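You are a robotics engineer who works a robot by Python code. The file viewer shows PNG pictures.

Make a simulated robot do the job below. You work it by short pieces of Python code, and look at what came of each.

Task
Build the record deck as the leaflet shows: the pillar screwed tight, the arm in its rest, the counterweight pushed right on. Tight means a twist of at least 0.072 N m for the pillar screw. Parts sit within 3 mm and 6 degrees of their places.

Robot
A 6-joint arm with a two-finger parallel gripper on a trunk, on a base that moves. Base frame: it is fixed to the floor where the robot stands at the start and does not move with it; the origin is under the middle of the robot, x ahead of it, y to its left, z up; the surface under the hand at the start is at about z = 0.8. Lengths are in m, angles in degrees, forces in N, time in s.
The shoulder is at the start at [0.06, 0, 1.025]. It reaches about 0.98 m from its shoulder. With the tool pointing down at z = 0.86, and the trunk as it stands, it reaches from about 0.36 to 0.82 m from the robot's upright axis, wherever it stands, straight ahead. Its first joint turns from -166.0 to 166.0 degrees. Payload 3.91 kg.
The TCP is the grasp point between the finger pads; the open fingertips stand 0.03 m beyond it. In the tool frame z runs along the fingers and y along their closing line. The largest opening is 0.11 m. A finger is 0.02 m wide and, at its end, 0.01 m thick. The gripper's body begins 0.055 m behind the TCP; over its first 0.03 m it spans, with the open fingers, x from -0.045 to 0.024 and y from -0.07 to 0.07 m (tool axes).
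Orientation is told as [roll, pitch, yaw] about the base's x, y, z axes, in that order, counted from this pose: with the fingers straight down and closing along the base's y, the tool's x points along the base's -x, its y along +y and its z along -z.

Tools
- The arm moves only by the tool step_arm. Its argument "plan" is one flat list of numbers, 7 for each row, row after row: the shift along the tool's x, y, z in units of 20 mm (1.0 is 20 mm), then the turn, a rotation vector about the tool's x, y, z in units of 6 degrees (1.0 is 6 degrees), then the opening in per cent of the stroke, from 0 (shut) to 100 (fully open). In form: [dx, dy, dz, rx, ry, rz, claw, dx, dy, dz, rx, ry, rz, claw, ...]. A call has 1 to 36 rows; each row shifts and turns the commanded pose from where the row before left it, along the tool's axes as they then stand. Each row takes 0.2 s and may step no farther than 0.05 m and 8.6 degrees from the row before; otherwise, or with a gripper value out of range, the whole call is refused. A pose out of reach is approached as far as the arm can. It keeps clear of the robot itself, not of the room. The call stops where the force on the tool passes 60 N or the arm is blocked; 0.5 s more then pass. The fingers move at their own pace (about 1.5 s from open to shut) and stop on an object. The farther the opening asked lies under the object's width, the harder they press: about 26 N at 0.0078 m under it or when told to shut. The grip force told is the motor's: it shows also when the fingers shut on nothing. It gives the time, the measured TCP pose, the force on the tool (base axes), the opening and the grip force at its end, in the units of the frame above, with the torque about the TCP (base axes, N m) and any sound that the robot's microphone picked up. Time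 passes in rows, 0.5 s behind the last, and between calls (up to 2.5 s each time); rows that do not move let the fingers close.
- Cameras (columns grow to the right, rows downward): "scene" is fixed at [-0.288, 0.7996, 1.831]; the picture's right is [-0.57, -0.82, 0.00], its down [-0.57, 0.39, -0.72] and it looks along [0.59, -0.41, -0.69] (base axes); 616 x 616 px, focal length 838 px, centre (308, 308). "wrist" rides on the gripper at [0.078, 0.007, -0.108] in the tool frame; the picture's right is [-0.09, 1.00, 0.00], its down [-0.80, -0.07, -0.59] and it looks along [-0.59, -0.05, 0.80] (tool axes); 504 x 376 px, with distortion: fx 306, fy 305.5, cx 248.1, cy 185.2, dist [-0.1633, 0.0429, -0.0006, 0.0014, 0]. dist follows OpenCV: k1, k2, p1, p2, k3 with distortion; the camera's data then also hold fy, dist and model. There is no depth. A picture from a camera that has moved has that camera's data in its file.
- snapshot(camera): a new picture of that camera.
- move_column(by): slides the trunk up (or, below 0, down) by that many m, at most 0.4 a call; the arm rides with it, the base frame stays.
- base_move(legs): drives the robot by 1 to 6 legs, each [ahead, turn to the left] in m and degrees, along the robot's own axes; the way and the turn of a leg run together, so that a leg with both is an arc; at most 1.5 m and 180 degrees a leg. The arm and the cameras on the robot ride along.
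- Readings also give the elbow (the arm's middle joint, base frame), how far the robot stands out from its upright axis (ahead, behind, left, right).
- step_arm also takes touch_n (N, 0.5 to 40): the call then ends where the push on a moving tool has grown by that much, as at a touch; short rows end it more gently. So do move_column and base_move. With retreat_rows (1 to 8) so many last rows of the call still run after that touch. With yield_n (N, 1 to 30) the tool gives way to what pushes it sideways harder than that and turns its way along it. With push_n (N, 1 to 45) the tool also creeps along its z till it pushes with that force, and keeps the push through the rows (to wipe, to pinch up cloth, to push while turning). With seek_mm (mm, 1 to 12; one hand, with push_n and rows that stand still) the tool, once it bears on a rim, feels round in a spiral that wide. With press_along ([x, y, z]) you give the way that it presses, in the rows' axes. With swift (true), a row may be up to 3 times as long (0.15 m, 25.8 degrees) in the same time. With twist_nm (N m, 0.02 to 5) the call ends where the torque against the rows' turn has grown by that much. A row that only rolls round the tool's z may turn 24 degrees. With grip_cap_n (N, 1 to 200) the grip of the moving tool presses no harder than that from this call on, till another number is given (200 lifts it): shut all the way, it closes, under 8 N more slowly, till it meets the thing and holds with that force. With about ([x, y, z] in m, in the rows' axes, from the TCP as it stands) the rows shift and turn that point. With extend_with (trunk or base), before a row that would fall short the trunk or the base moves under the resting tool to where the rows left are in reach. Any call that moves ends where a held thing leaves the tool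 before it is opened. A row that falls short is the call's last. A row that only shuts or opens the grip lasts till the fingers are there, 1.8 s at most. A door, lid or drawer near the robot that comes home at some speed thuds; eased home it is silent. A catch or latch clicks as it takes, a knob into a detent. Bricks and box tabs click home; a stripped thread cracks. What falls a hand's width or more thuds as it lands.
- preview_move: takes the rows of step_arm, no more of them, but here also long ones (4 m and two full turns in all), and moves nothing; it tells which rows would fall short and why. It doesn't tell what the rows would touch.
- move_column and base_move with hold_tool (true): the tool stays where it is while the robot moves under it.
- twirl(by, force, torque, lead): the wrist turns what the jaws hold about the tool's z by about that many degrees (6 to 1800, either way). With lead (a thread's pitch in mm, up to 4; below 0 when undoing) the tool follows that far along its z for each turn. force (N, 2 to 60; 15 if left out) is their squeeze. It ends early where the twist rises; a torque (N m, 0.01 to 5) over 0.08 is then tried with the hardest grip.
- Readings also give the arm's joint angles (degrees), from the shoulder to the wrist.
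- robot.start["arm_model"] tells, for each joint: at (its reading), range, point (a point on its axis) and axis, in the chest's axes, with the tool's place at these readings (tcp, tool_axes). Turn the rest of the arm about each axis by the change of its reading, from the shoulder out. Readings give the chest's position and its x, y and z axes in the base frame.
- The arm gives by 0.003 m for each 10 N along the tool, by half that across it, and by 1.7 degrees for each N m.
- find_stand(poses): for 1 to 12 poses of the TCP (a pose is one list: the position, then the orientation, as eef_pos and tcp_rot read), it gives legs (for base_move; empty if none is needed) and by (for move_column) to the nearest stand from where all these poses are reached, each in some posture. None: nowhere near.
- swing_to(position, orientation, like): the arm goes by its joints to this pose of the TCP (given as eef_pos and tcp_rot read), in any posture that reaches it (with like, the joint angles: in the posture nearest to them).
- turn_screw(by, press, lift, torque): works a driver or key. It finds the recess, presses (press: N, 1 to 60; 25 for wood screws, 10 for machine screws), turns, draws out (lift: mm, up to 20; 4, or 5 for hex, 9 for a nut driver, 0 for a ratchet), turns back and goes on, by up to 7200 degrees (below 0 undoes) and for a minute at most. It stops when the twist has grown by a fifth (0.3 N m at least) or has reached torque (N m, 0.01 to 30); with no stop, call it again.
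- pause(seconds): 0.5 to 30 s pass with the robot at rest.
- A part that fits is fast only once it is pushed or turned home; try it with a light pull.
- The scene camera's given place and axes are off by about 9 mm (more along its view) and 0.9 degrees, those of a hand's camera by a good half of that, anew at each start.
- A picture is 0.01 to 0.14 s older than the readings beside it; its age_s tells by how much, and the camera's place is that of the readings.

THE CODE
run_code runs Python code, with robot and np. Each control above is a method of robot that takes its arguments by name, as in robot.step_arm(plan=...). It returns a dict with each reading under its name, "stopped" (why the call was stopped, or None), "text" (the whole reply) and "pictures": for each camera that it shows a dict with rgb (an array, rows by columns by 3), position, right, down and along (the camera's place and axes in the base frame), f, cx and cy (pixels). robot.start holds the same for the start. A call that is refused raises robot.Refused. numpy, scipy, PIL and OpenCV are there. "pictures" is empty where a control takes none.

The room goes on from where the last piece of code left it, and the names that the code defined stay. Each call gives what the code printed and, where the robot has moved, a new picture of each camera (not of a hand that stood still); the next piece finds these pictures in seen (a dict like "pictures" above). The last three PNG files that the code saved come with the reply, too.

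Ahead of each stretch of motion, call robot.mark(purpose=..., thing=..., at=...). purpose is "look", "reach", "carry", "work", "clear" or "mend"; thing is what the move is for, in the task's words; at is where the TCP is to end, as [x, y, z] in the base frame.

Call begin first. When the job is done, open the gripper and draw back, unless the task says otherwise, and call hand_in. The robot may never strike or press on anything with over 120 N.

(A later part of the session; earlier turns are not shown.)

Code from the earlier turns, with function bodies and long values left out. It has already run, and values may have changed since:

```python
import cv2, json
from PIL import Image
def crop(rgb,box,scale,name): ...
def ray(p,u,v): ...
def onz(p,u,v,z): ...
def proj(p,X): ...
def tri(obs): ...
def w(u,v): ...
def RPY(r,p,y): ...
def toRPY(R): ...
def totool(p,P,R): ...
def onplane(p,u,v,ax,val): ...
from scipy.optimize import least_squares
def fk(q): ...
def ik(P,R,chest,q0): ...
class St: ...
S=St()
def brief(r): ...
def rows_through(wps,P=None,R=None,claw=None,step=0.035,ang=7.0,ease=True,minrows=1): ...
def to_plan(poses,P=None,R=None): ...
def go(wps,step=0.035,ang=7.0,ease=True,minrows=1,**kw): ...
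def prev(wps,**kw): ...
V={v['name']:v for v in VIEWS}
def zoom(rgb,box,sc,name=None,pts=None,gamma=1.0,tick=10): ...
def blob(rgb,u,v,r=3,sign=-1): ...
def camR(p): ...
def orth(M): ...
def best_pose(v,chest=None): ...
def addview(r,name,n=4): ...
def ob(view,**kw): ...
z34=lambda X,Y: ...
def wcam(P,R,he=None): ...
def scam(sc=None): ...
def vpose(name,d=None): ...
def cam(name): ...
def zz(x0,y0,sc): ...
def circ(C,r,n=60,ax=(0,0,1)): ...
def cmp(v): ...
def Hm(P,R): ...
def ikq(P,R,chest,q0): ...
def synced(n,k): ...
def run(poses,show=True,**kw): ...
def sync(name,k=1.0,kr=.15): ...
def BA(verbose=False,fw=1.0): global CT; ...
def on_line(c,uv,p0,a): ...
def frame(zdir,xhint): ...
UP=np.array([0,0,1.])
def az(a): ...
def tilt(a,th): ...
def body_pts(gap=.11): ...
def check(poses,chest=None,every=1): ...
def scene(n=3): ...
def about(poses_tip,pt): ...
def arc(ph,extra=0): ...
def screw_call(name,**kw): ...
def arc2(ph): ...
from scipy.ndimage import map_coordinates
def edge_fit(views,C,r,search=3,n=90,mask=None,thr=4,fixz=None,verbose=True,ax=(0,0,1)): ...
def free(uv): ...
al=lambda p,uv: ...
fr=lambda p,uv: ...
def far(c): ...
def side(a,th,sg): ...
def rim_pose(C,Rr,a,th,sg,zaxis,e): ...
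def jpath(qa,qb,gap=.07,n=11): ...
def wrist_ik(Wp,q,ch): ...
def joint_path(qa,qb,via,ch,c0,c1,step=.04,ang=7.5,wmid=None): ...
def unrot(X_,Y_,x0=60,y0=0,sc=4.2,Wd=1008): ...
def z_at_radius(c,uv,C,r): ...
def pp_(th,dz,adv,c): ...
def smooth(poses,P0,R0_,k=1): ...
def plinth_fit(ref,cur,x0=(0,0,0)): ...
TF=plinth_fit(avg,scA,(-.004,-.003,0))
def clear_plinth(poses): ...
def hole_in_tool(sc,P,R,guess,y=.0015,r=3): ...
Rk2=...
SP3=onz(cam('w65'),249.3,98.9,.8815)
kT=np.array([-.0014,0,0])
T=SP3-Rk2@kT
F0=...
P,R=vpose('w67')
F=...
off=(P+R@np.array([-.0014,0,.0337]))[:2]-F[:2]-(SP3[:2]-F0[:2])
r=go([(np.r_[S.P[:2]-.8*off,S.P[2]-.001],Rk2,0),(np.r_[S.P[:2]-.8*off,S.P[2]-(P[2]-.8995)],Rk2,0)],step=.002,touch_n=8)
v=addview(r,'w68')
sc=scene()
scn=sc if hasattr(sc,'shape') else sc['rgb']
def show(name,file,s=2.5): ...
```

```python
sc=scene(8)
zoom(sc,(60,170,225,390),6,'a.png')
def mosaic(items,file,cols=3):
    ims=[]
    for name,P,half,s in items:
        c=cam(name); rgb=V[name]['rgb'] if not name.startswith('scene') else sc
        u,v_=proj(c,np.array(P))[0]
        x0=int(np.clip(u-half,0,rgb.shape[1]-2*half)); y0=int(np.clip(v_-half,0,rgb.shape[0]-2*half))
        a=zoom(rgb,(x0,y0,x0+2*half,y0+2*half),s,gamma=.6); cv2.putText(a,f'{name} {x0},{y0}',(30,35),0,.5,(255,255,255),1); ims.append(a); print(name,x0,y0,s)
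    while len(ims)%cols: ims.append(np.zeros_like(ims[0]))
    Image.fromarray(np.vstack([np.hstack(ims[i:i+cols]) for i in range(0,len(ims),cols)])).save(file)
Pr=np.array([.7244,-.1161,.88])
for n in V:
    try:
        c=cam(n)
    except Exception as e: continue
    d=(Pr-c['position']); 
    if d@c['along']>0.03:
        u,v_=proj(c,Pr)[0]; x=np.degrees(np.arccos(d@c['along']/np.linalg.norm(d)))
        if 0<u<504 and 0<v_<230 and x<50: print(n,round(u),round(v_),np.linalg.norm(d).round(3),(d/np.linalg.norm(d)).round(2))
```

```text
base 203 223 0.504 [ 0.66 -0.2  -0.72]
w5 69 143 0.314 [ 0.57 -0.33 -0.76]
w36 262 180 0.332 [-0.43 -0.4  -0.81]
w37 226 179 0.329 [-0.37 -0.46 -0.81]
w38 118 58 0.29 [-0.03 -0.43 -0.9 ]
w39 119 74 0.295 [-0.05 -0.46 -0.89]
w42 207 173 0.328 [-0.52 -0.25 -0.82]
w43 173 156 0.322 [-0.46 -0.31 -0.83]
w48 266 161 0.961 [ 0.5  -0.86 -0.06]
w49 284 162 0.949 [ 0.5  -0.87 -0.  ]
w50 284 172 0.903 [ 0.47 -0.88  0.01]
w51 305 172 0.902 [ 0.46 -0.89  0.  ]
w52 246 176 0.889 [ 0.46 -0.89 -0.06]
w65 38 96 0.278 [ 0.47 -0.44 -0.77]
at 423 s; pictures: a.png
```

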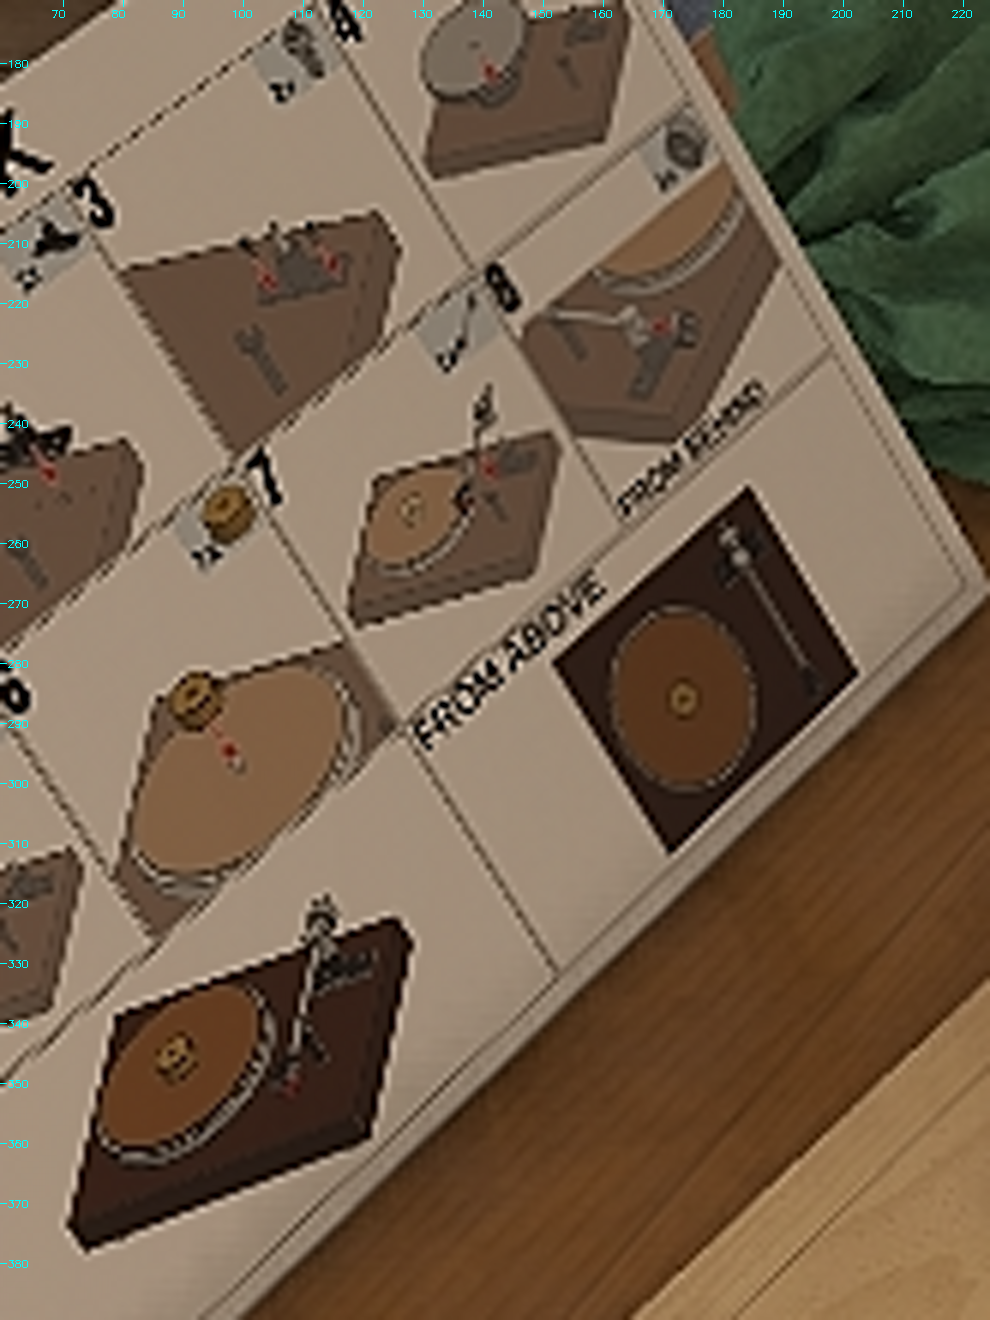

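```python
mosaic([(n,Pr,35,6) for n in ['w5','w36','w37','w38','w39','w42','w43','w65','scene']],'a.png')
Ph=np.array([.2778,.3577,.825])
for n in V:
    try: c=cam(n)
    except Exception as e: continue
    d=(Ph-c['position']); 
    if d@c['along']>0.03:
        u,v_=proj(c,Ph)[0]; x=np.degrees(np.arccos(d@c['along']/np.linalg.norm(d)))
        if 0<u<504 and 0<v_<230 and x<50: print(n,round(u),round(v_),np.linalg.norm(d).round(3),(d/np.linalg.norm(d)).round(2))
```

```text
w5 33 108 6
w36 226 145 6
w37 190 144 6
w38 83 23 6
w39 84 39 6
w42 171 138 6
w43 138 120 6
w65 2 61 6
scene 368 152 6
w1 429 42 0.408 [-0.01  0.52 -0.85]
w2 302 10 0.294 [ 0.04  0.18 -0.98]
w31 152 17 0.285 [-0.23 -0.17 -0.96]
w32 164 56 0.294 [-0.18 -0.28 -0.94]
w33 189 30 0.428 [-0.12 -0.19 -0.98]
w46 246 36 0.358 [-0.33  0.77 -0.55]
w63 107 14 0.197 [ 0.2  -0.35 -0.92]
w64 63 32 0.155 [ 0.27 -0.44 -0.86]
at 423 s; pictures: a.png
```

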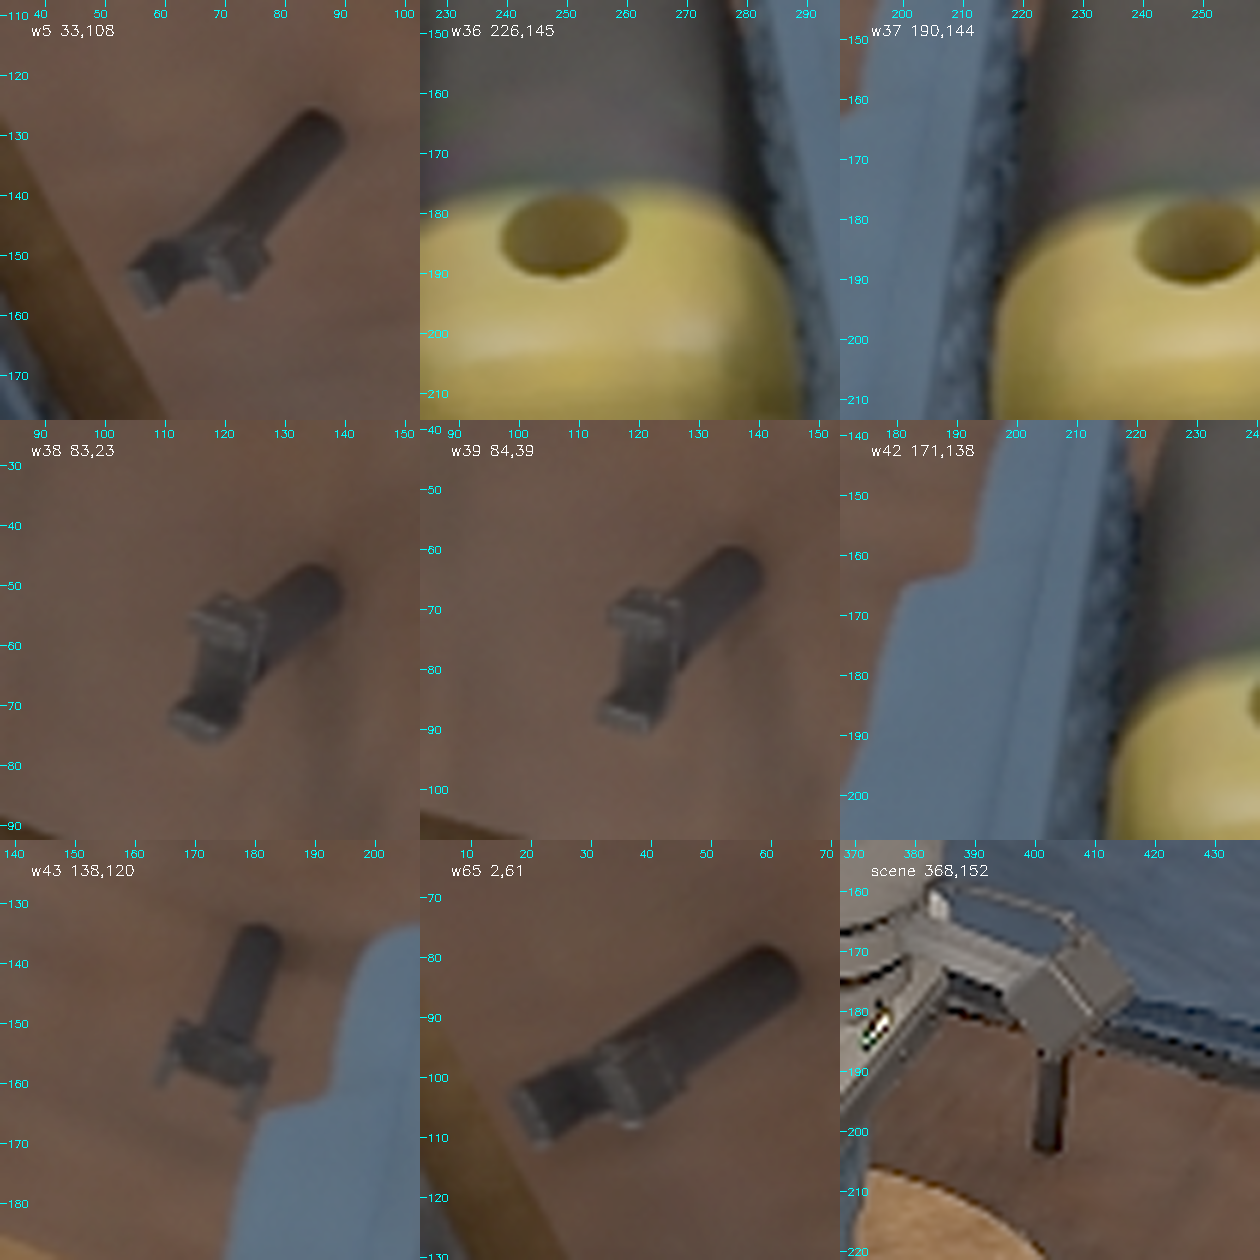

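```python
oA=[('w5',zz(33,108,6)(143,290)),('w38',zz(83,23,6)(197,308)),('w39',zz(84,39,6)(203,298)),('w43',zz(138,120,6)(160,243))]
oB=[('w5',zz(33,108,6)(222,278)),('w38',zz(83,23,6)(212,207)),('w39',zz(84,39,6)(216,200)),('w43',zz(138,120,6)(246,275))]
for o in (oA,oB):
    Xp,e=tri([(cam(n),*uv) for n,uv in o]); print(Xp,e,TF(Xp))
for uv in [(107,278),(200,260)]:
    print(onz(cam('w65'),*zz(2,61,6)(*uv),0.899))
mosaic([(n,Ph,45,7) for n in ['w46','w63','w64','w32']],'a.png',2)
show('w46','b.png')
```

```text
[ 0.729  -0.1138  0.9024] [0.005, 0.004, 0.0032, 0.0074] [ 0.72581707 -0.11450806  0.9024    ]
[ 0.726  -0.1138  0.8898] [0.0039, 0.0036, 0.0046, 0.01] [ 0.72281726 -0.11454188  0.8898    ]
[ 0.72629106 -0.11928826  0.899     ]
[ 0.71950378 -0.10720676  0.899     ]
w46 200 0 7
w63 62 0 7
w64 17 0 7
w32 118 10 7
at 423 s; pictures: a.png, b.png
```

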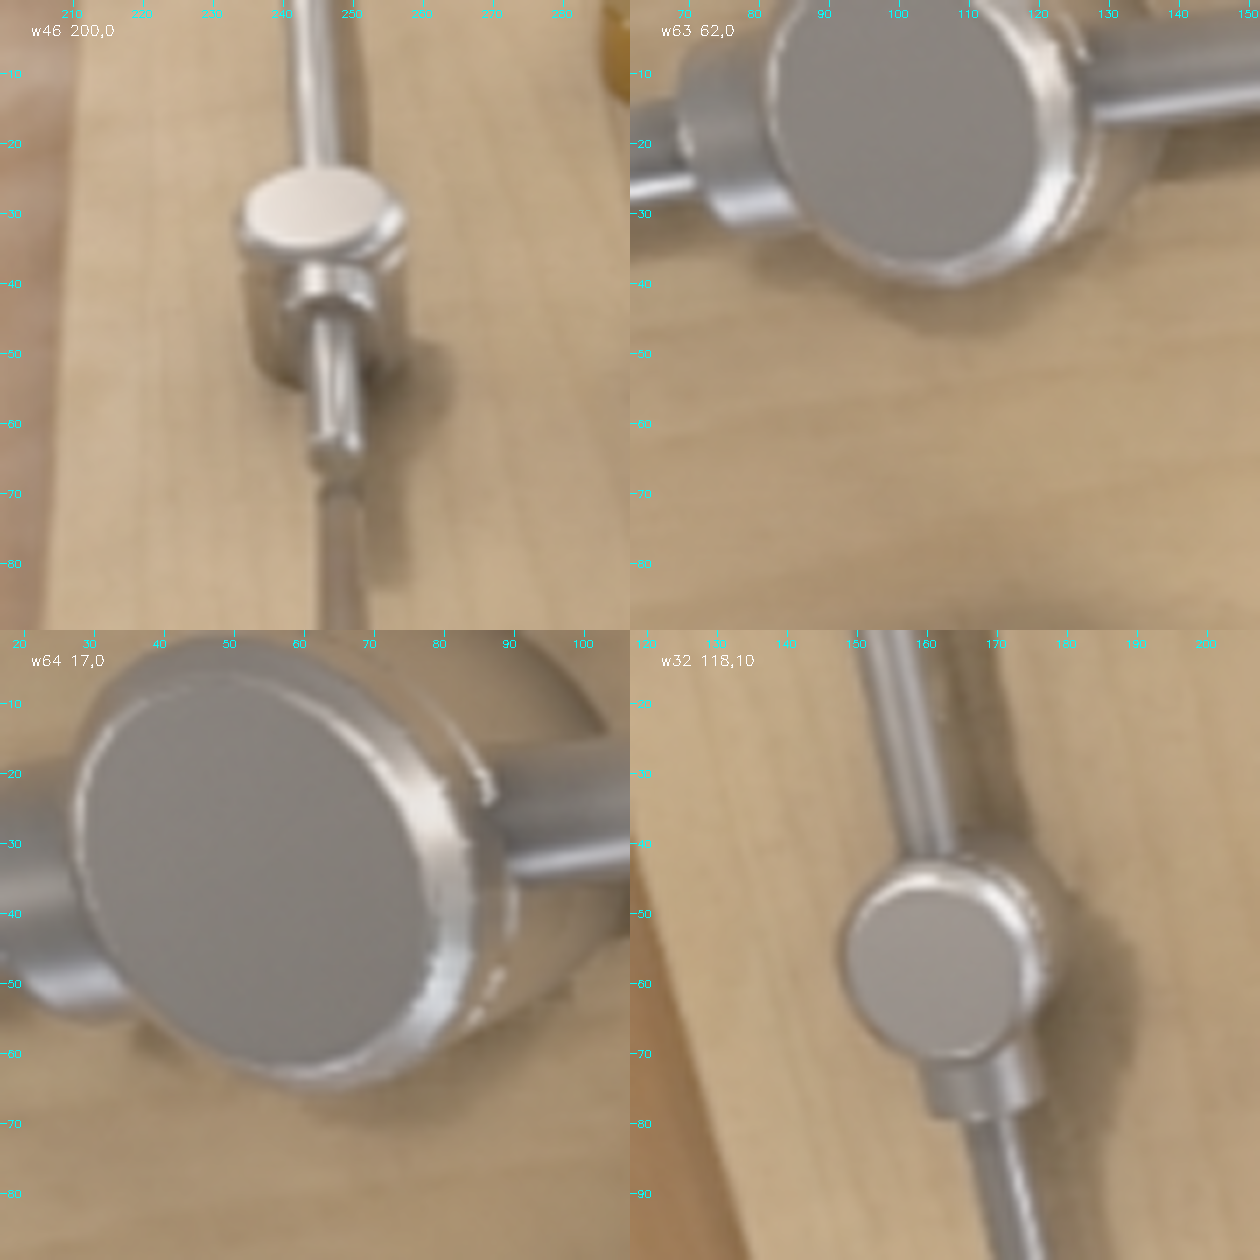

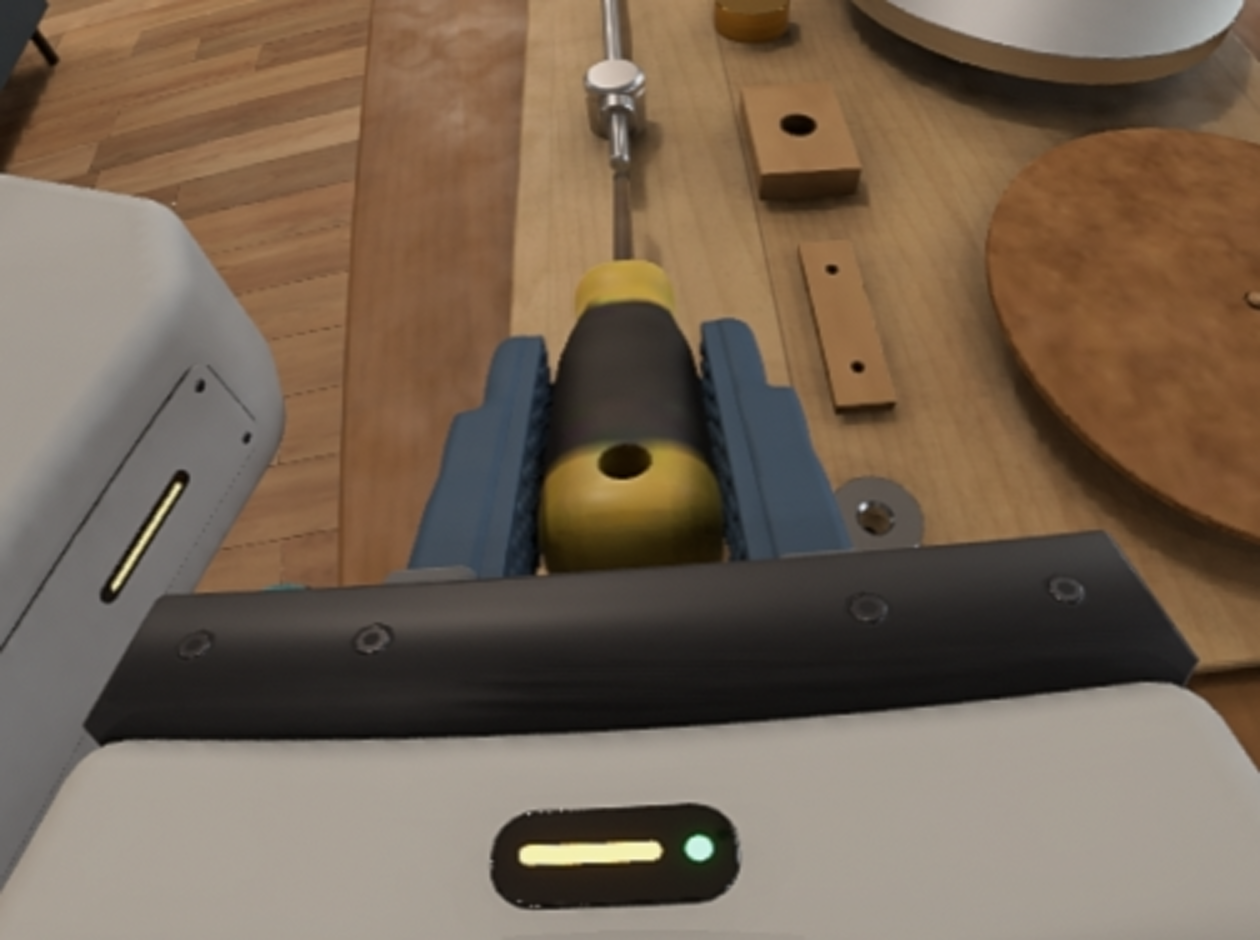

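```python
import itertools
res=[]
for s in itertools.product([0,1],repeat=3):
    s=(0,)+s
    A=[(oA,oB)[k][i] for i,k in enumerate(s)]; B=[(oB,oA)[k][i] for i,k in enumerate(s)]
    a,ea=tri([(cam(n),*uv) for n,uv in A]); b,eb=tri([(cam(n),*uv) for n,uv in B])
    res.append((sum(ea)+sum(eb),s,a,b,ea,eb))
res.sort(key=lambda x:x[0]); print(res[0]); _,_,a,b,_,_=res[0]
print(TF(a),TF(b),TF((a+b)/2))
for uv in [(107,278),(200,260)]:
    print(onz(cam('w65'),*zz(2,61,6)(*uv),a[2]))
allsel=lambda p,uv:np.ones(len(p),bool)
hub=edge_fit([(cam(n),V[n]['rgb'],allsel) for n in ['w46','w63','w64','w32','w31']],[.2778,.3577,.8334],.0108,search=2)
ims=[]
for n,(x0,y0) in zip(['w46','w63','w64','w32'],[(200,0),(62,0),(17,0),(118,10)]):
    pts=np.vstack([proj(cam(n),circ(hub[:3],hub[3],40)),proj(cam(n),circ(np.r_[hub[:2],.8075],.0125,40)),proj(cam(n),circ(hub[:3]-[0,0,.002],.0125,40))])
    ims.append(zoom(V[n]['rgb'],(x0,y0,x0+90,y0+90),7,pts=pts,gamma=.8))
Image.fromarray(np.vstack([np.hstack(ims[:2]),np.hstack(ims[2:])])).save('a.png')
show('w64','b.png'); show('w2','c.png')
```

```text
(0.008, (0, 0, 0, 1), array([ 0.7315, -0.1205,  0.8952]), array([ 0.7236, -0.1078,  0.8961]), [0.0005, 0.001, 0.0011, 0.0017], [0.0003, 0.0002, 0.0017, 0.0015])
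[ 0.72839245 -0.12117945  0.8952    ] [ 0.72034977 -0.10856932  0.8961    ] [ 0.72437111 -0.11487438  0.89565   ]
[ 0.72884712 -0.12172052  0.8952    ]
[ 0.72192779 -0.10940394  0.8952    ]
circle [0.2777 0.3577 0.8336 0.0109] n 369 rms 0.4
at 423 s; pictures: a.png, b.png, c.png
```

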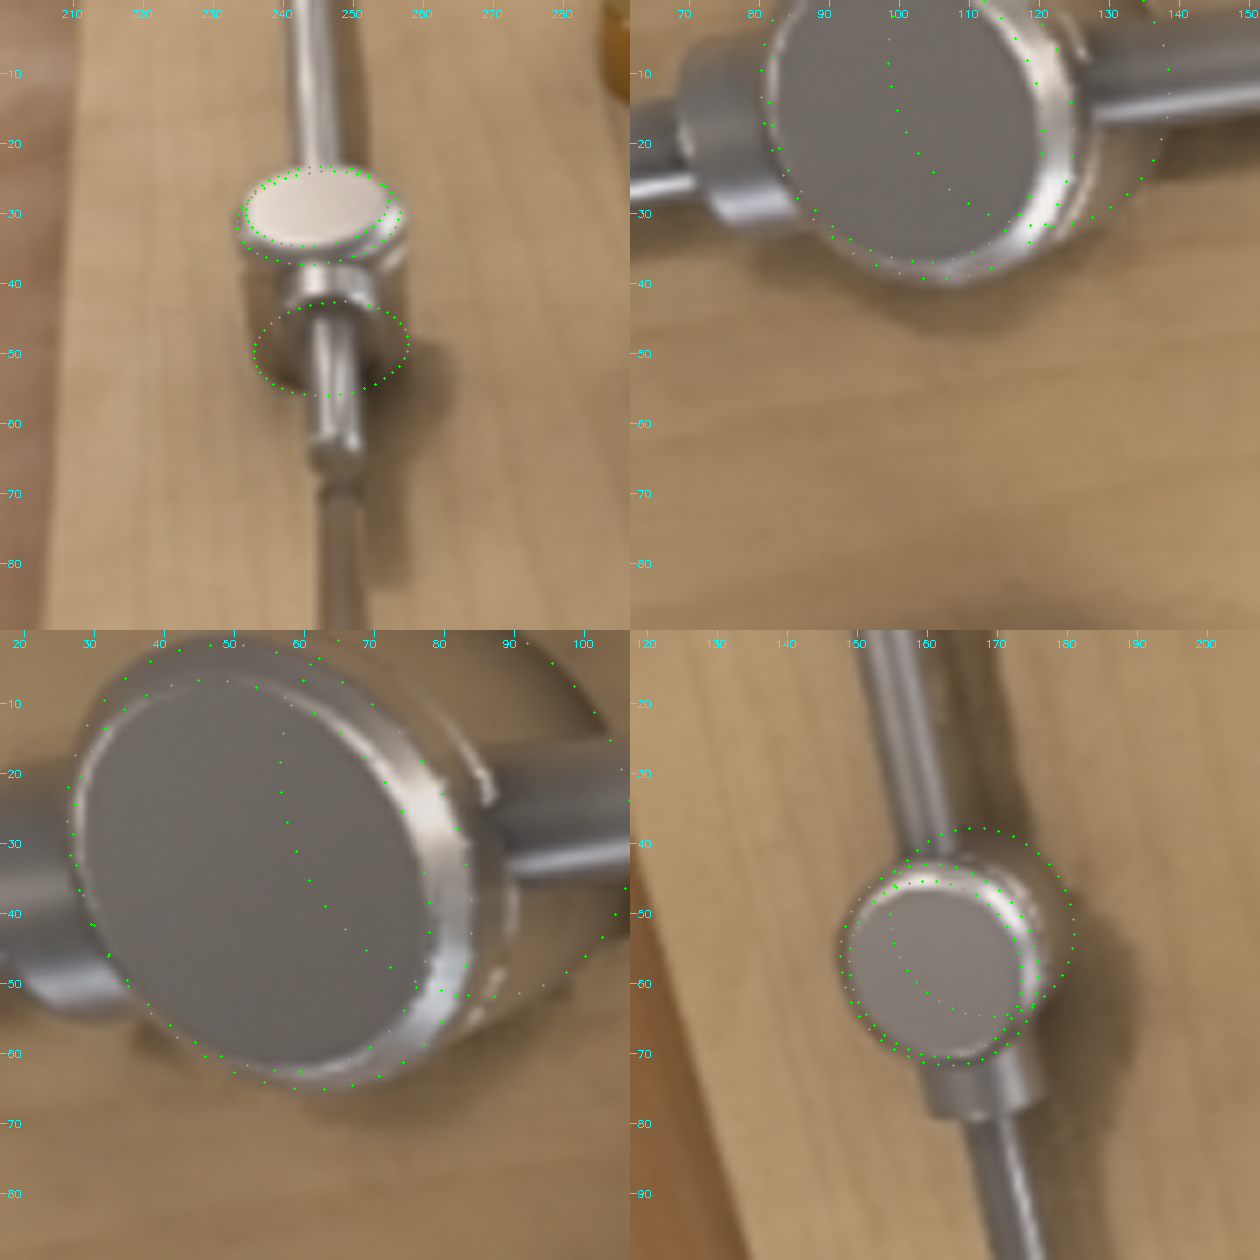

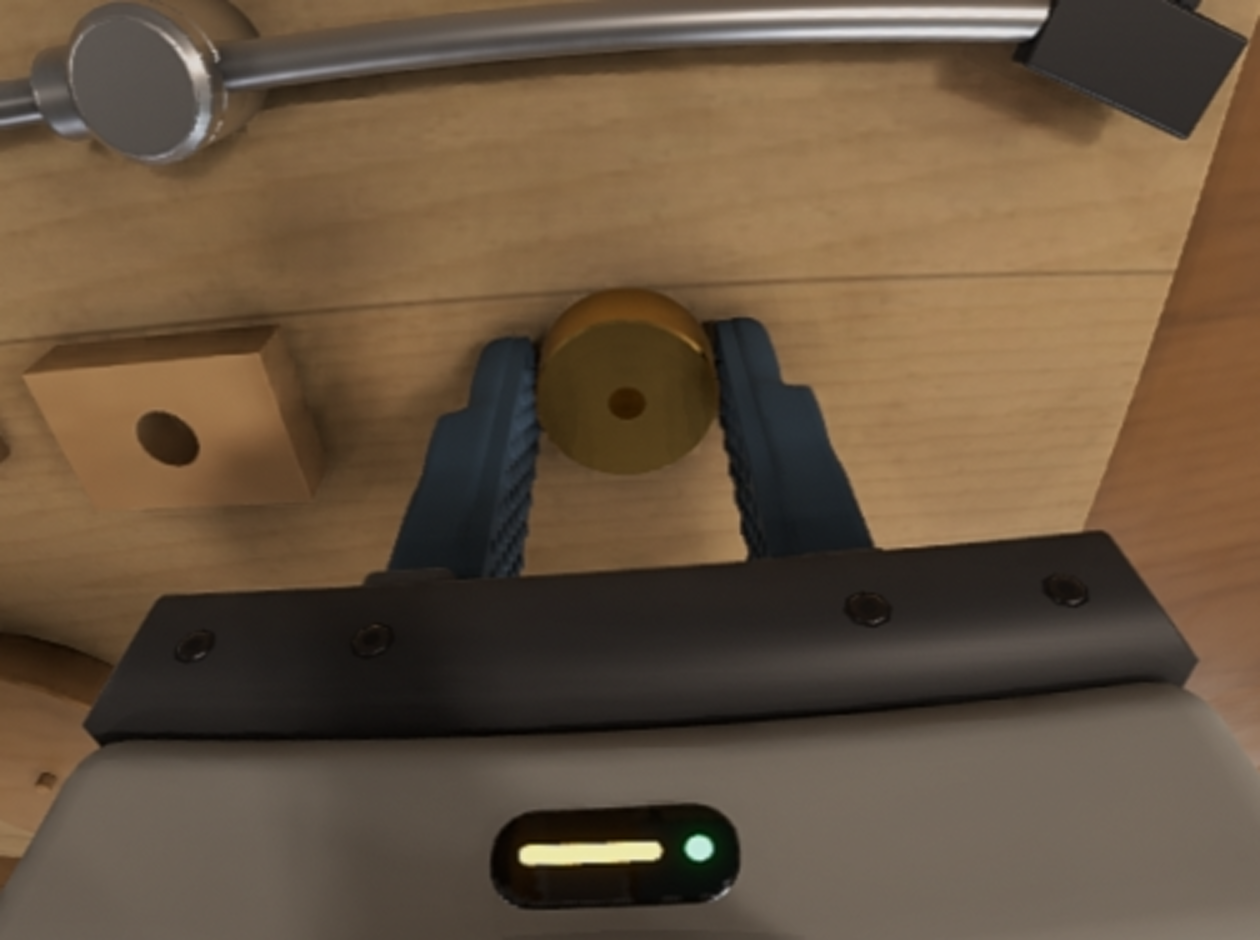

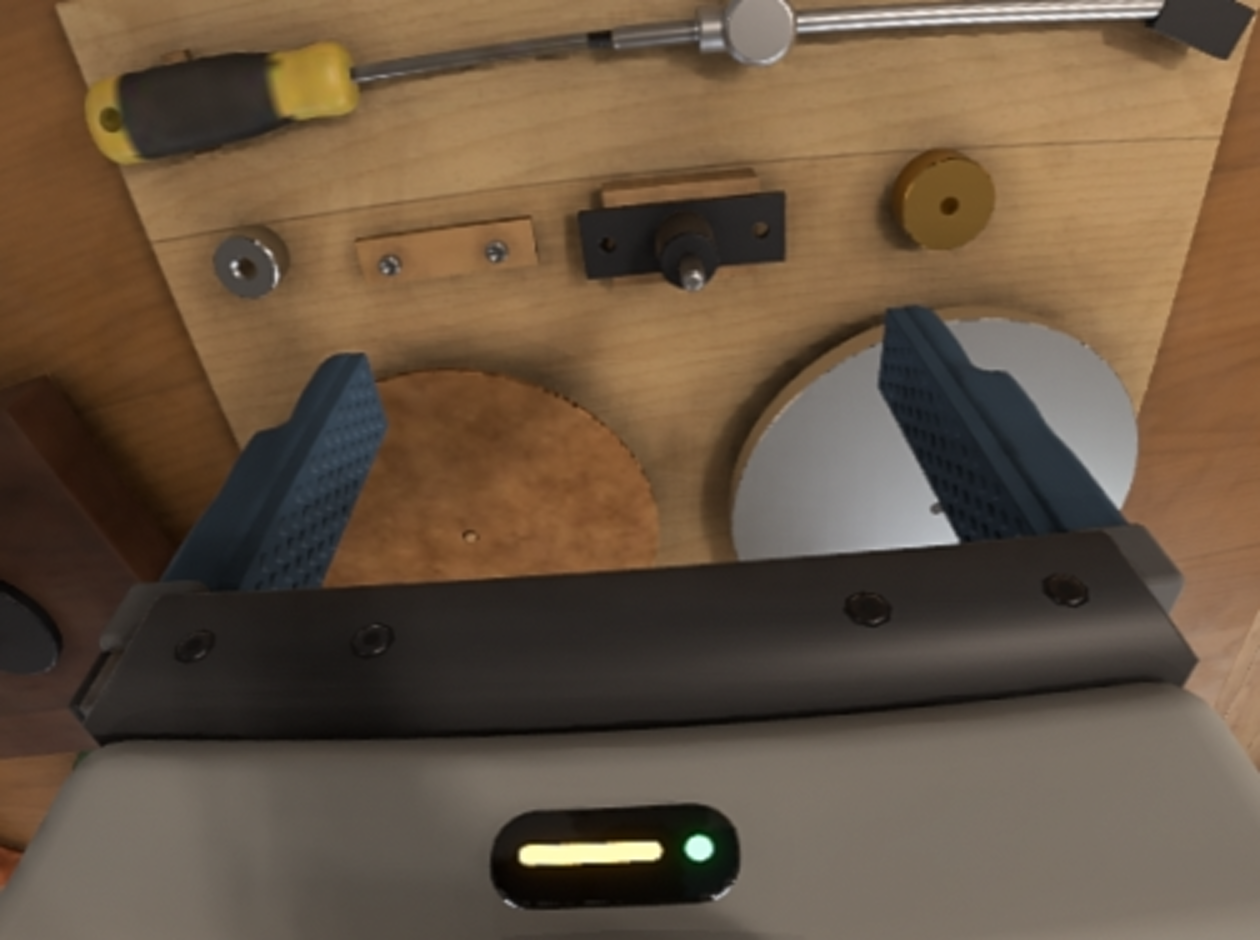

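```python
def cyl_edges(c,rgb,p0,d,r,ts,search=2.5,thr=5,valid=None):
    out=[]
    for t in ts:
        p=p0+t*d; vv=p-c['position']; n=np.cross(d,vv); n/=np.linalg.norm(n)
        if vv@c['along']<.03: continue
        for s in(-1,1):
            uv=proj(c,p+s*r*n)[0]; tg=proj(c,p+s*r*n+.002*d)[0]-uv; nr=np.array([tg[1],-tg[0]]); nr/=np.linalg.norm(nr)
            if nr@(proj(c,p+s*(r+.001)*n)[0]-uv)<0: nr=-nr
            if not(3<uv[0]<rgb.shape[1]-4 and 3<uv[1]<rgb.shape[0]-4): continue
            if valid is not None and not valid(uv): continue
            k=np.arange(-search,search+.01,.25); q=uv+k[:,None]*nr
            pr=np.stack([map_coordinates(rgb[...,j].astype(float),[q[:,1],q[:,0]],order=1) for j in range(3)],1)
            ch=(pr[:,0]-pr[:,2])/(pr.sum(1)+20)*600   # wood is redder than metal
            g=np.convolve(np.gradient(ch)*4,np.ones(3)/3,'same'); j=g.argmax()
            if g[j]>thr and 1<j<len(k)-2:
                w_=np.clip(g-.5*g[j],0,None)*(np.abs(k-k[j])<1.6); out.append((t,s,uv+(w_@k/w_.sum())*nr))
    return out
def cyl_fit(views,p0,d,r,ts,search=3,fixr=False):
    p0=np.array(p0,float);d=np.array(d,float);a=np.cross(UP,d);a/=np.linalg.norm(a);b=np.cross(d,a);x=np.r_[0,0,0,0,r]
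    def mk(x):
        dd=d+x[2]*a+x[3]*b; return p0+x[0]*a+x[1]*b,dd/np.linalg.norm(dd)
    for it in range(3):
        P,D=mk(x);obs=[]
        for c,rgb in views: obs+=[(c,s,*ray(c,*uv)) for t,s,uv in cyl_edges(c,rgb,P,D,x[4],ts,search)]
        def f(y):
            P,D=mk(y);e=[]
            for c,s,o,dr in obs:
                n=np.cross(D,dr);n/=np.linalg.norm(n); e.append(((o-P)@n*s-y[4])*1000)
            return np.r_[e,(y[4]-r)*(1e5 if fixr else 0)]
        rs=least_squares(f,x,loss='soft_l1',f_scale=.2,x_scale=[.001,.001,.01,.01,.001]);x=rs.x;search=max(2,search-.5)
    P,D=mk(x);print('cyl',P.round(4),'az',np.degrees(np.arctan2(D[1],D[0])).round(2),'el',np.degrees(np.arcsin(D[2])).round(2),'r',x[4].round(4),len(obs),np.sqrt(np.median(rs.fun**2)).round(2));return P,D,x[4]
vs=[(cam(n),V[n]['rgb']) for n in ['w1','w2','w31','w32','w46','w63','w64']]
Hc=np.array([.2777,.3577,.826])
tb=cyl_fit(vs+[(scam(),sc)],Hc,az(112.4),.004,np.arange(.022,.14,.004))
tb=cyl_fit(vs,Hc,az(112.4),.004,np.arange(.022,.14,.004))
st=cyl_fit(vs,Hc-.035*az(112.4),az(112.4),.004,np.arange(-.01,.011,.002))
```

```text
cyl [0.2781 0.3579 0.8251] az 112.35 el -1.11 r 0.0033 231 0.12
cyl [0.2781 0.3579 0.8264] az 112.25 el -2.77 r 0.0033 172 0.11
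cyl [0.2917 0.3256 0.8246] az 112.41 el 0.86 r 0.0032 134 0.25
at 423 s; pictures: none, as the robot has not moved
```

```python
Rt=RPY(0,0,-67.65)
HUB=np.array([.2778,.3577,.8336])
P0=S.P.copy();R0=S.R.copy()
open_rows=[(P0.copy(),R0,47)]
Rm=lambda t:RPY(0,0,28+t*(-67.65-28))
wps=[(P0+[0,0,.035],R0,47),(P0+[-.03,.025,.06],Rm(.08),46),(np.r_[HUB[:2]+[.035,-.03],.945],Rm(.93),40),(np.r_[HUB[:2],.91],Rt,39),(np.r_[HUB[:2],.882],Rt,39)]
ps=smooth(rows_through(wps,claw=47,step=.04,ang=8),P0,R0)
check(ps,every=3)
print(robot.preview_move(plan=to_plan(open_rows+ps))['text'])
robot.mark(purpose='clear',thing='puck',at=[float(x) for x in P0+[0,0,.035]])
r=run(open_rows+ps[:2])
```

```text
0 [0.665 0.038 0.924] [ -3.8  35.2  93.7   0.   51.1 -25.4] 0.0 low [0.686 0.02  0.894]
3 [0.63  0.067 0.961] [ -7.1  28.5  98.8   0.   52.7 -37. ] 0.0 low [0.655 0.056 0.931]
6 [0.542 0.139 0.958] [-17.2  20.3 112.8   0.   46.9  -7.4] 0.0 low [0.561 0.121 0.928]
9 [0.45  0.215 0.953] [-31.1  14.7 122.6   0.   42.8  29.7] 0.0 low [0.46  0.192 0.923]
12 [0.357 0.291 0.948] [-47.8  12.5 126.8   0.   40.7  69.5] 0.0 low [0.358 0.266 0.918]
15 [0.3   0.338 0.933] [-58.5  14.6 126.9   0.   38.5 103.9] 0.0 low [0.292 0.316 0.903]
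18 [0.279 0.356 0.901] [-62.4  19.  127.3   0.   33.7 128.5] 0.0 low [0.264 0.338 0.871]
19 [0.278 0.358 0.882] [-62.7  21.3 127.8   0.   30.9 130.3] 0.0 low [0.262 0.34  0.852]
every row is in reach
t 424.2 pos [0.6581, 0.0442, 0.9427] rot [-0.1, 0.1, 33.9] F [0.2, -0.1, 0.2] T [-0.02, 0.04, 0.01] gap 0.0513 grip 0.0 q [-4.5, 33.0, 0.0, 94.2, -0.2, 52.7, -29.4] chest [0.0334, -0.0003, 1.0261] stop None
  > joints allow a turn about the tool's z of: [200.0, -140.0]
  > stops so far: 1
  err mm [0.4 0.5 0.9] deg [-0.14 -0.03 14.24]
at 424 s; pictures: scene, wrist
```

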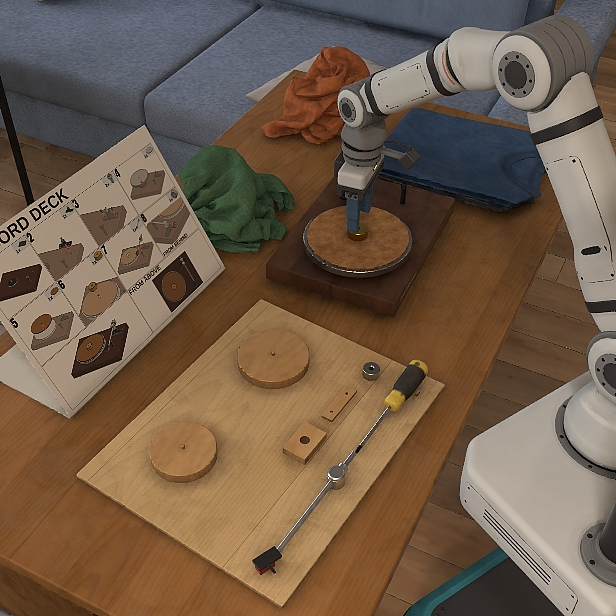

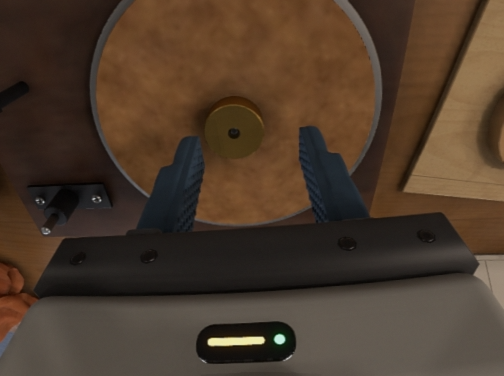

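```python
R0=np.diag([-1.,1.,-1.])
print(toRPY(S.R), toRPY(Rt))
v=addview(r,'w69'); cmp(v)
Pa=S.P.copy();Ra=S.R.copy(); y0=toRPY(Ra)[2]
Ry=lambda t:RPY(0,0,y0+t*(-67.65-y0))
wps=[(Pa+[-.03,.025,.02],Ry(.08),46),(np.r_[HUB[:2]+[.035,-.03],.945],Ry(.93),40),(np.r_[HUB[:2],.91],Rt,39),(np.r_[HUB[:2],.882],Rt,39)]
ps=smooth(rows_through(wps,step=.04,ang=8),Pa,Ra)
check(ps,every=3)
print(robot.preview_move(plan=to_plan(ps))['text'])
```

```text
[ 0.          0.         33.71753982] [  0.     0.   -67.65]
w69 cam [0.1 0.5 1.1] [-0.16 -0.02  0.23] eef [-0.1  0.8  1. ] [-0.14  0.03  0.18] fk [0.9 0.3 0.8] [-0.15 -0.12  0.3 ]
0 [0.642 0.057 0.951] [ -5.9  30.5  97.1   0.   52.4 -23.4] 0.0 low [0.663 0.039 0.921]
3 [0.565 0.121 0.958] [-14.4  22.2 109.7   0.   48.1   6.2] 0.0 low [0.578 0.098 0.928]
6 [0.483 0.188 0.954] [-25.9  16.3 119.8   0.   43.9  40. ] 0.0 low [0.486 0.163 0.924]
9 [0.4   0.256 0.95 ] [-39.8  13.  125.6   0.   41.3  76.4] 0.0 low [0.395 0.231 0.92 ]
12 [0.319 0.323 0.941] [-55.   13.3 127.    0.   39.7 113.5] 0.0 low [0.306 0.302 0.911]
15 [0.278 0.358 0.882] [-62.8  21.3 127.8   0.   30.9 130.4] 0.0 low [0.262 0.34  0.852]
every row is in reach
at 424 s; pictures: scene, wrist
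```

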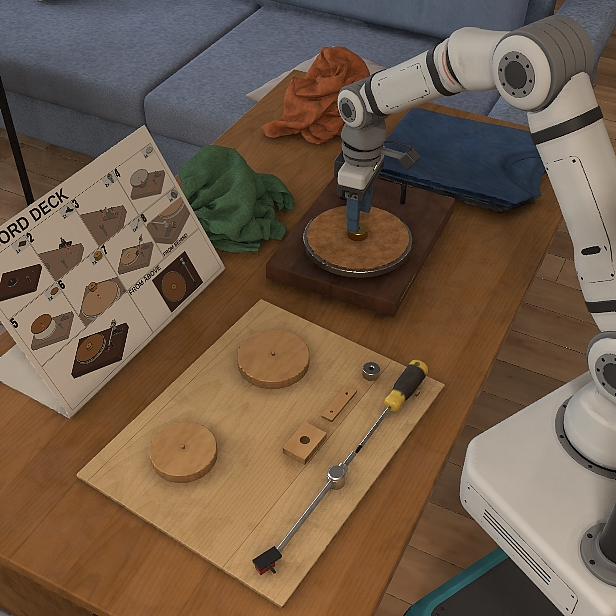

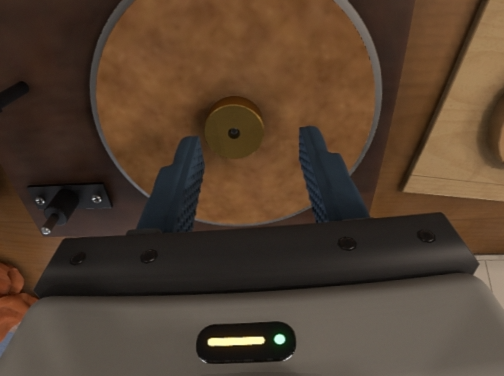

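```python
robot.mark(purpose='reach',thing='tonearm',at=[.2778,.3577,.8415])
r=run(ps)
v=addview(r,'w70'); cmp(v)
c=cam('w70')
pts=np.vstack([proj(c,circ(HUB,.0109,40)),proj(c,[Hc+t*az(112.35)+s*.0034*az(22.35) for t in np.arange(-.05,.08,.005) for s in(-1,1)])])
zoom(v['rgb'],(160,0,340,200),5,'a.png',pts=pts)
```

```text
t 427.9 pos [0.2737, 0.3568, 0.8834] rot [-0.2, 0.0, -67.5] F [-0.4, -0.1, -0.3] T [0.01, 0.01, 0.0] gap 0.043 grip 0.1 q [-62.9, 21.1, 0.0, 128.1, 0.5, 30.9, 130.0] chest [0.0328, -0.0005, 1.0261] stop None
  > joints allow a turn about the tool's z of: [40.0, -300.0]
  > stops so far: 1
  err mm [-3.7 -1.   0.9] deg [-0.02  0.23  0.14]
w70 cam [-6.5 -0.6  0.6] [0.06 0.29 0.03] eef [-4.1 -0.9  1.4] [-0.08  0.18  0.15] fk [-3.3 -1.1  0.4] [0.03 0.27 0.12]
at 428 s; pictures: scene, wrist, a.png
```

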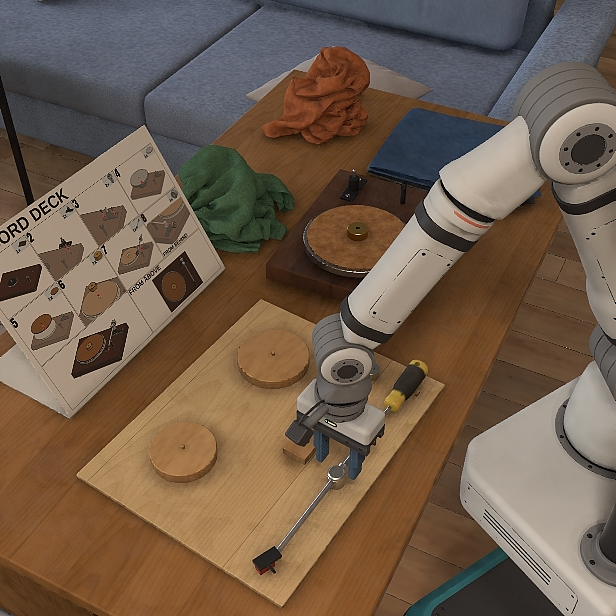

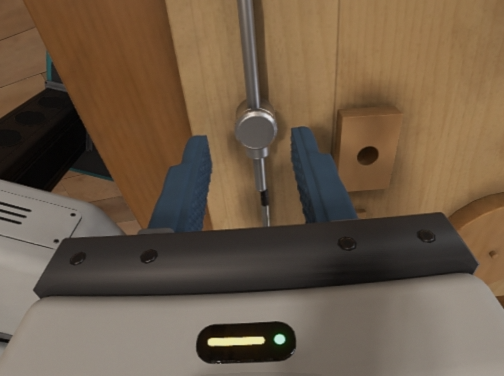

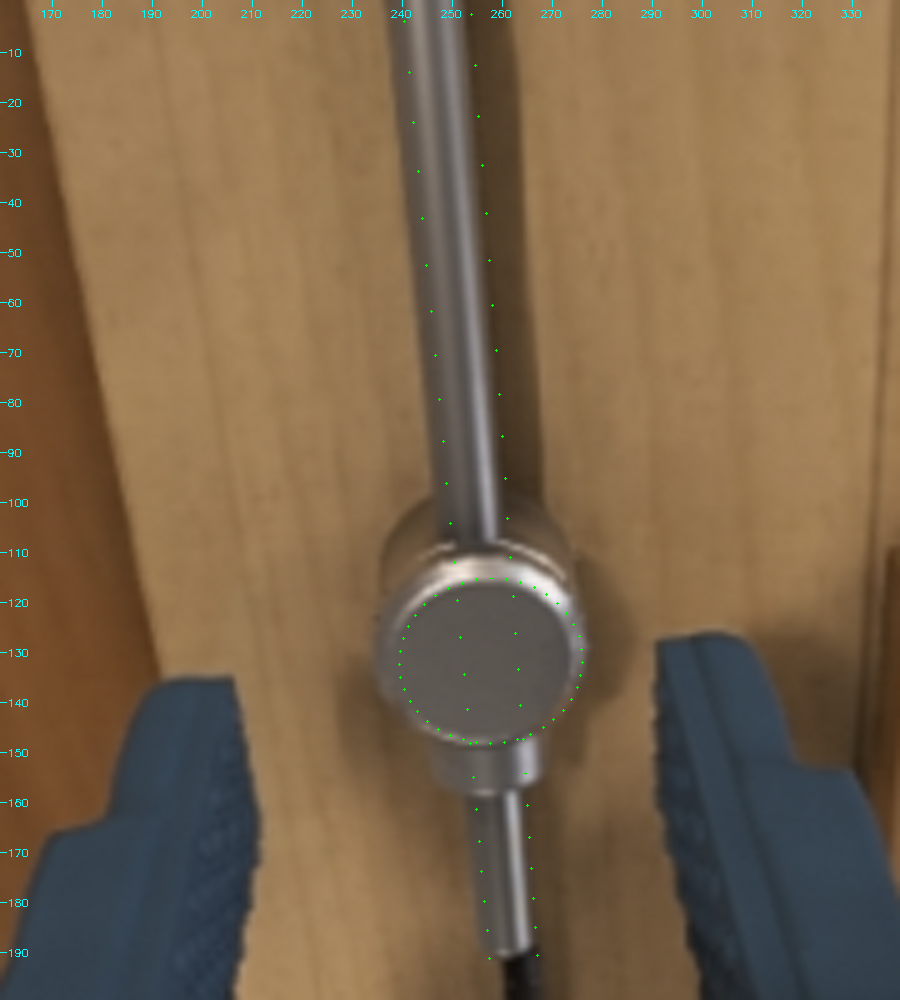

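```python
s=robot.snapshot(camera='wrist'); print(s['text']); 
def wavg(n=4): return np.mean([robot.snapshot(camera='wrist')['pictures']['wrist']['rgb'].astype(float) for i in range(n)],0).round().astype(np.uint8)
im=wavg()
print(np.abs(im.astype(float)-V['w70']['rgb']).mean())
c=cam('w70')
h=edge_fit([(c,im,allsel)],HUB+[-.001,0,0],.0107,search=2,fixz=.8336)
h2=edge_fit([(c,im,lambda p,uv:(p-HUB)@az(112.35)<.004)],HUB+[-.001,0,-.002],.0125,search=2,fixz=.8316)
P,R=vpose('w70'); print(P, R.T@(h[:3]-P),R.T@(h2[:3]-P))
tb=cyl_fit([(c,im)]+vs,Hc,az(112.4),.0035,np.arange(.022,.14,.004))
pts=np.vstack([proj(c,circ(h[:3],h[3],40)),proj(c,circ(h2[:3],h2[3],40)),proj(c,circ(np.r_[h[:2],.8075],.0125,40))])
zoom(im,(210,80,300,200),8,'a.png',pts=pts)
```

```text
taken
2.011074524372397
circle [0.2769 0.357  0.8336 0.011 ] n 79 rms 0.4
circle [0.2764 0.3577 0.8316 0.0128] n 50 rms 0.21
[0.27317291 0.35684671 0.88279131] [-0.00133543  0.00369765  0.04917459] [-0.00049993  0.00355066  0.05117671]
cyl [0.2781 0.3579 0.8263] az 112.27 el -2.54 r 0.0033 178 0.11
at 428 s; pictures: a.png
```

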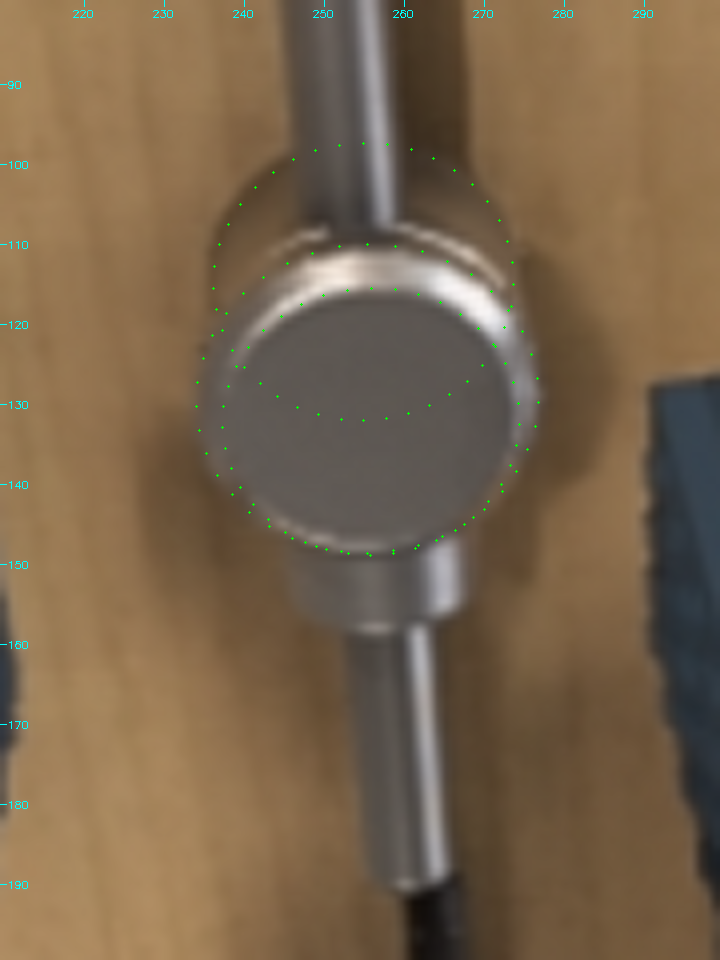

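```python
sync('w70',.8,.3)
Pg=np.array([.2770,.3574,.8420])
ps=rows_through([(Pg+[0,0,.02],Rt,37),(Pg,Rt,33)],step=.018)
r=run(ps)
v=addview(r,'w71'); cmp(v); c=cam('w71'); im=v['rgb']
h=edge_fit([(c,im,allsel)],[.277,.3574,.8336],.0107,search=3,fixz=.8336)
P,R=vpose('w71'); print(P, R.T@(h[:3]-P))
pts=np.vstack([proj(c,circ(h[:3],h[3],40)),proj(c,circ(np.r_[h[:2],.8075],.0125,40))])
zoom(im,(180,90,320,240),6,'a.png',pts=pts)
```

```text
t 429.1 pos [0.2785, 0.3587, 0.8412] rot [-0.1, -0.3, -67.5] F [0.7, 0.2, 0.0] T [-0.01, 0.0, -0.01] gap 0.036 grip 0.0 q [-62.7, 26.8, 0.0, 128.1, -0.3, 25.3, 130.4] chest [0.033, -0.0001, 1.0261] stop None
  > joints allow a turn about the tool's z of: [40.0, -300.0]
  > stops so far: 1
  err mm [ 1.7  1.5 -0.3] deg [-0.28 -0.02  0.19]
w71 cam [-0.6  1.5  0.8] [-0.19  0.04  0.11] eef [ 1.5  1.3 -0.8] [-0.32 -0.02  0.15] fk [1.9 1.6 0.2] [-0.24 -0.03  0.22]
circle [0.2771 0.3584 0.8336 0.0108] n 77 rms 0.48
[0.27795816 0.35887893 0.84208519] [-7.52026391e-05 -9.71042663e-04  8.48706887e-03]
at 429 s; pictures: scene, wrist, a.png
```

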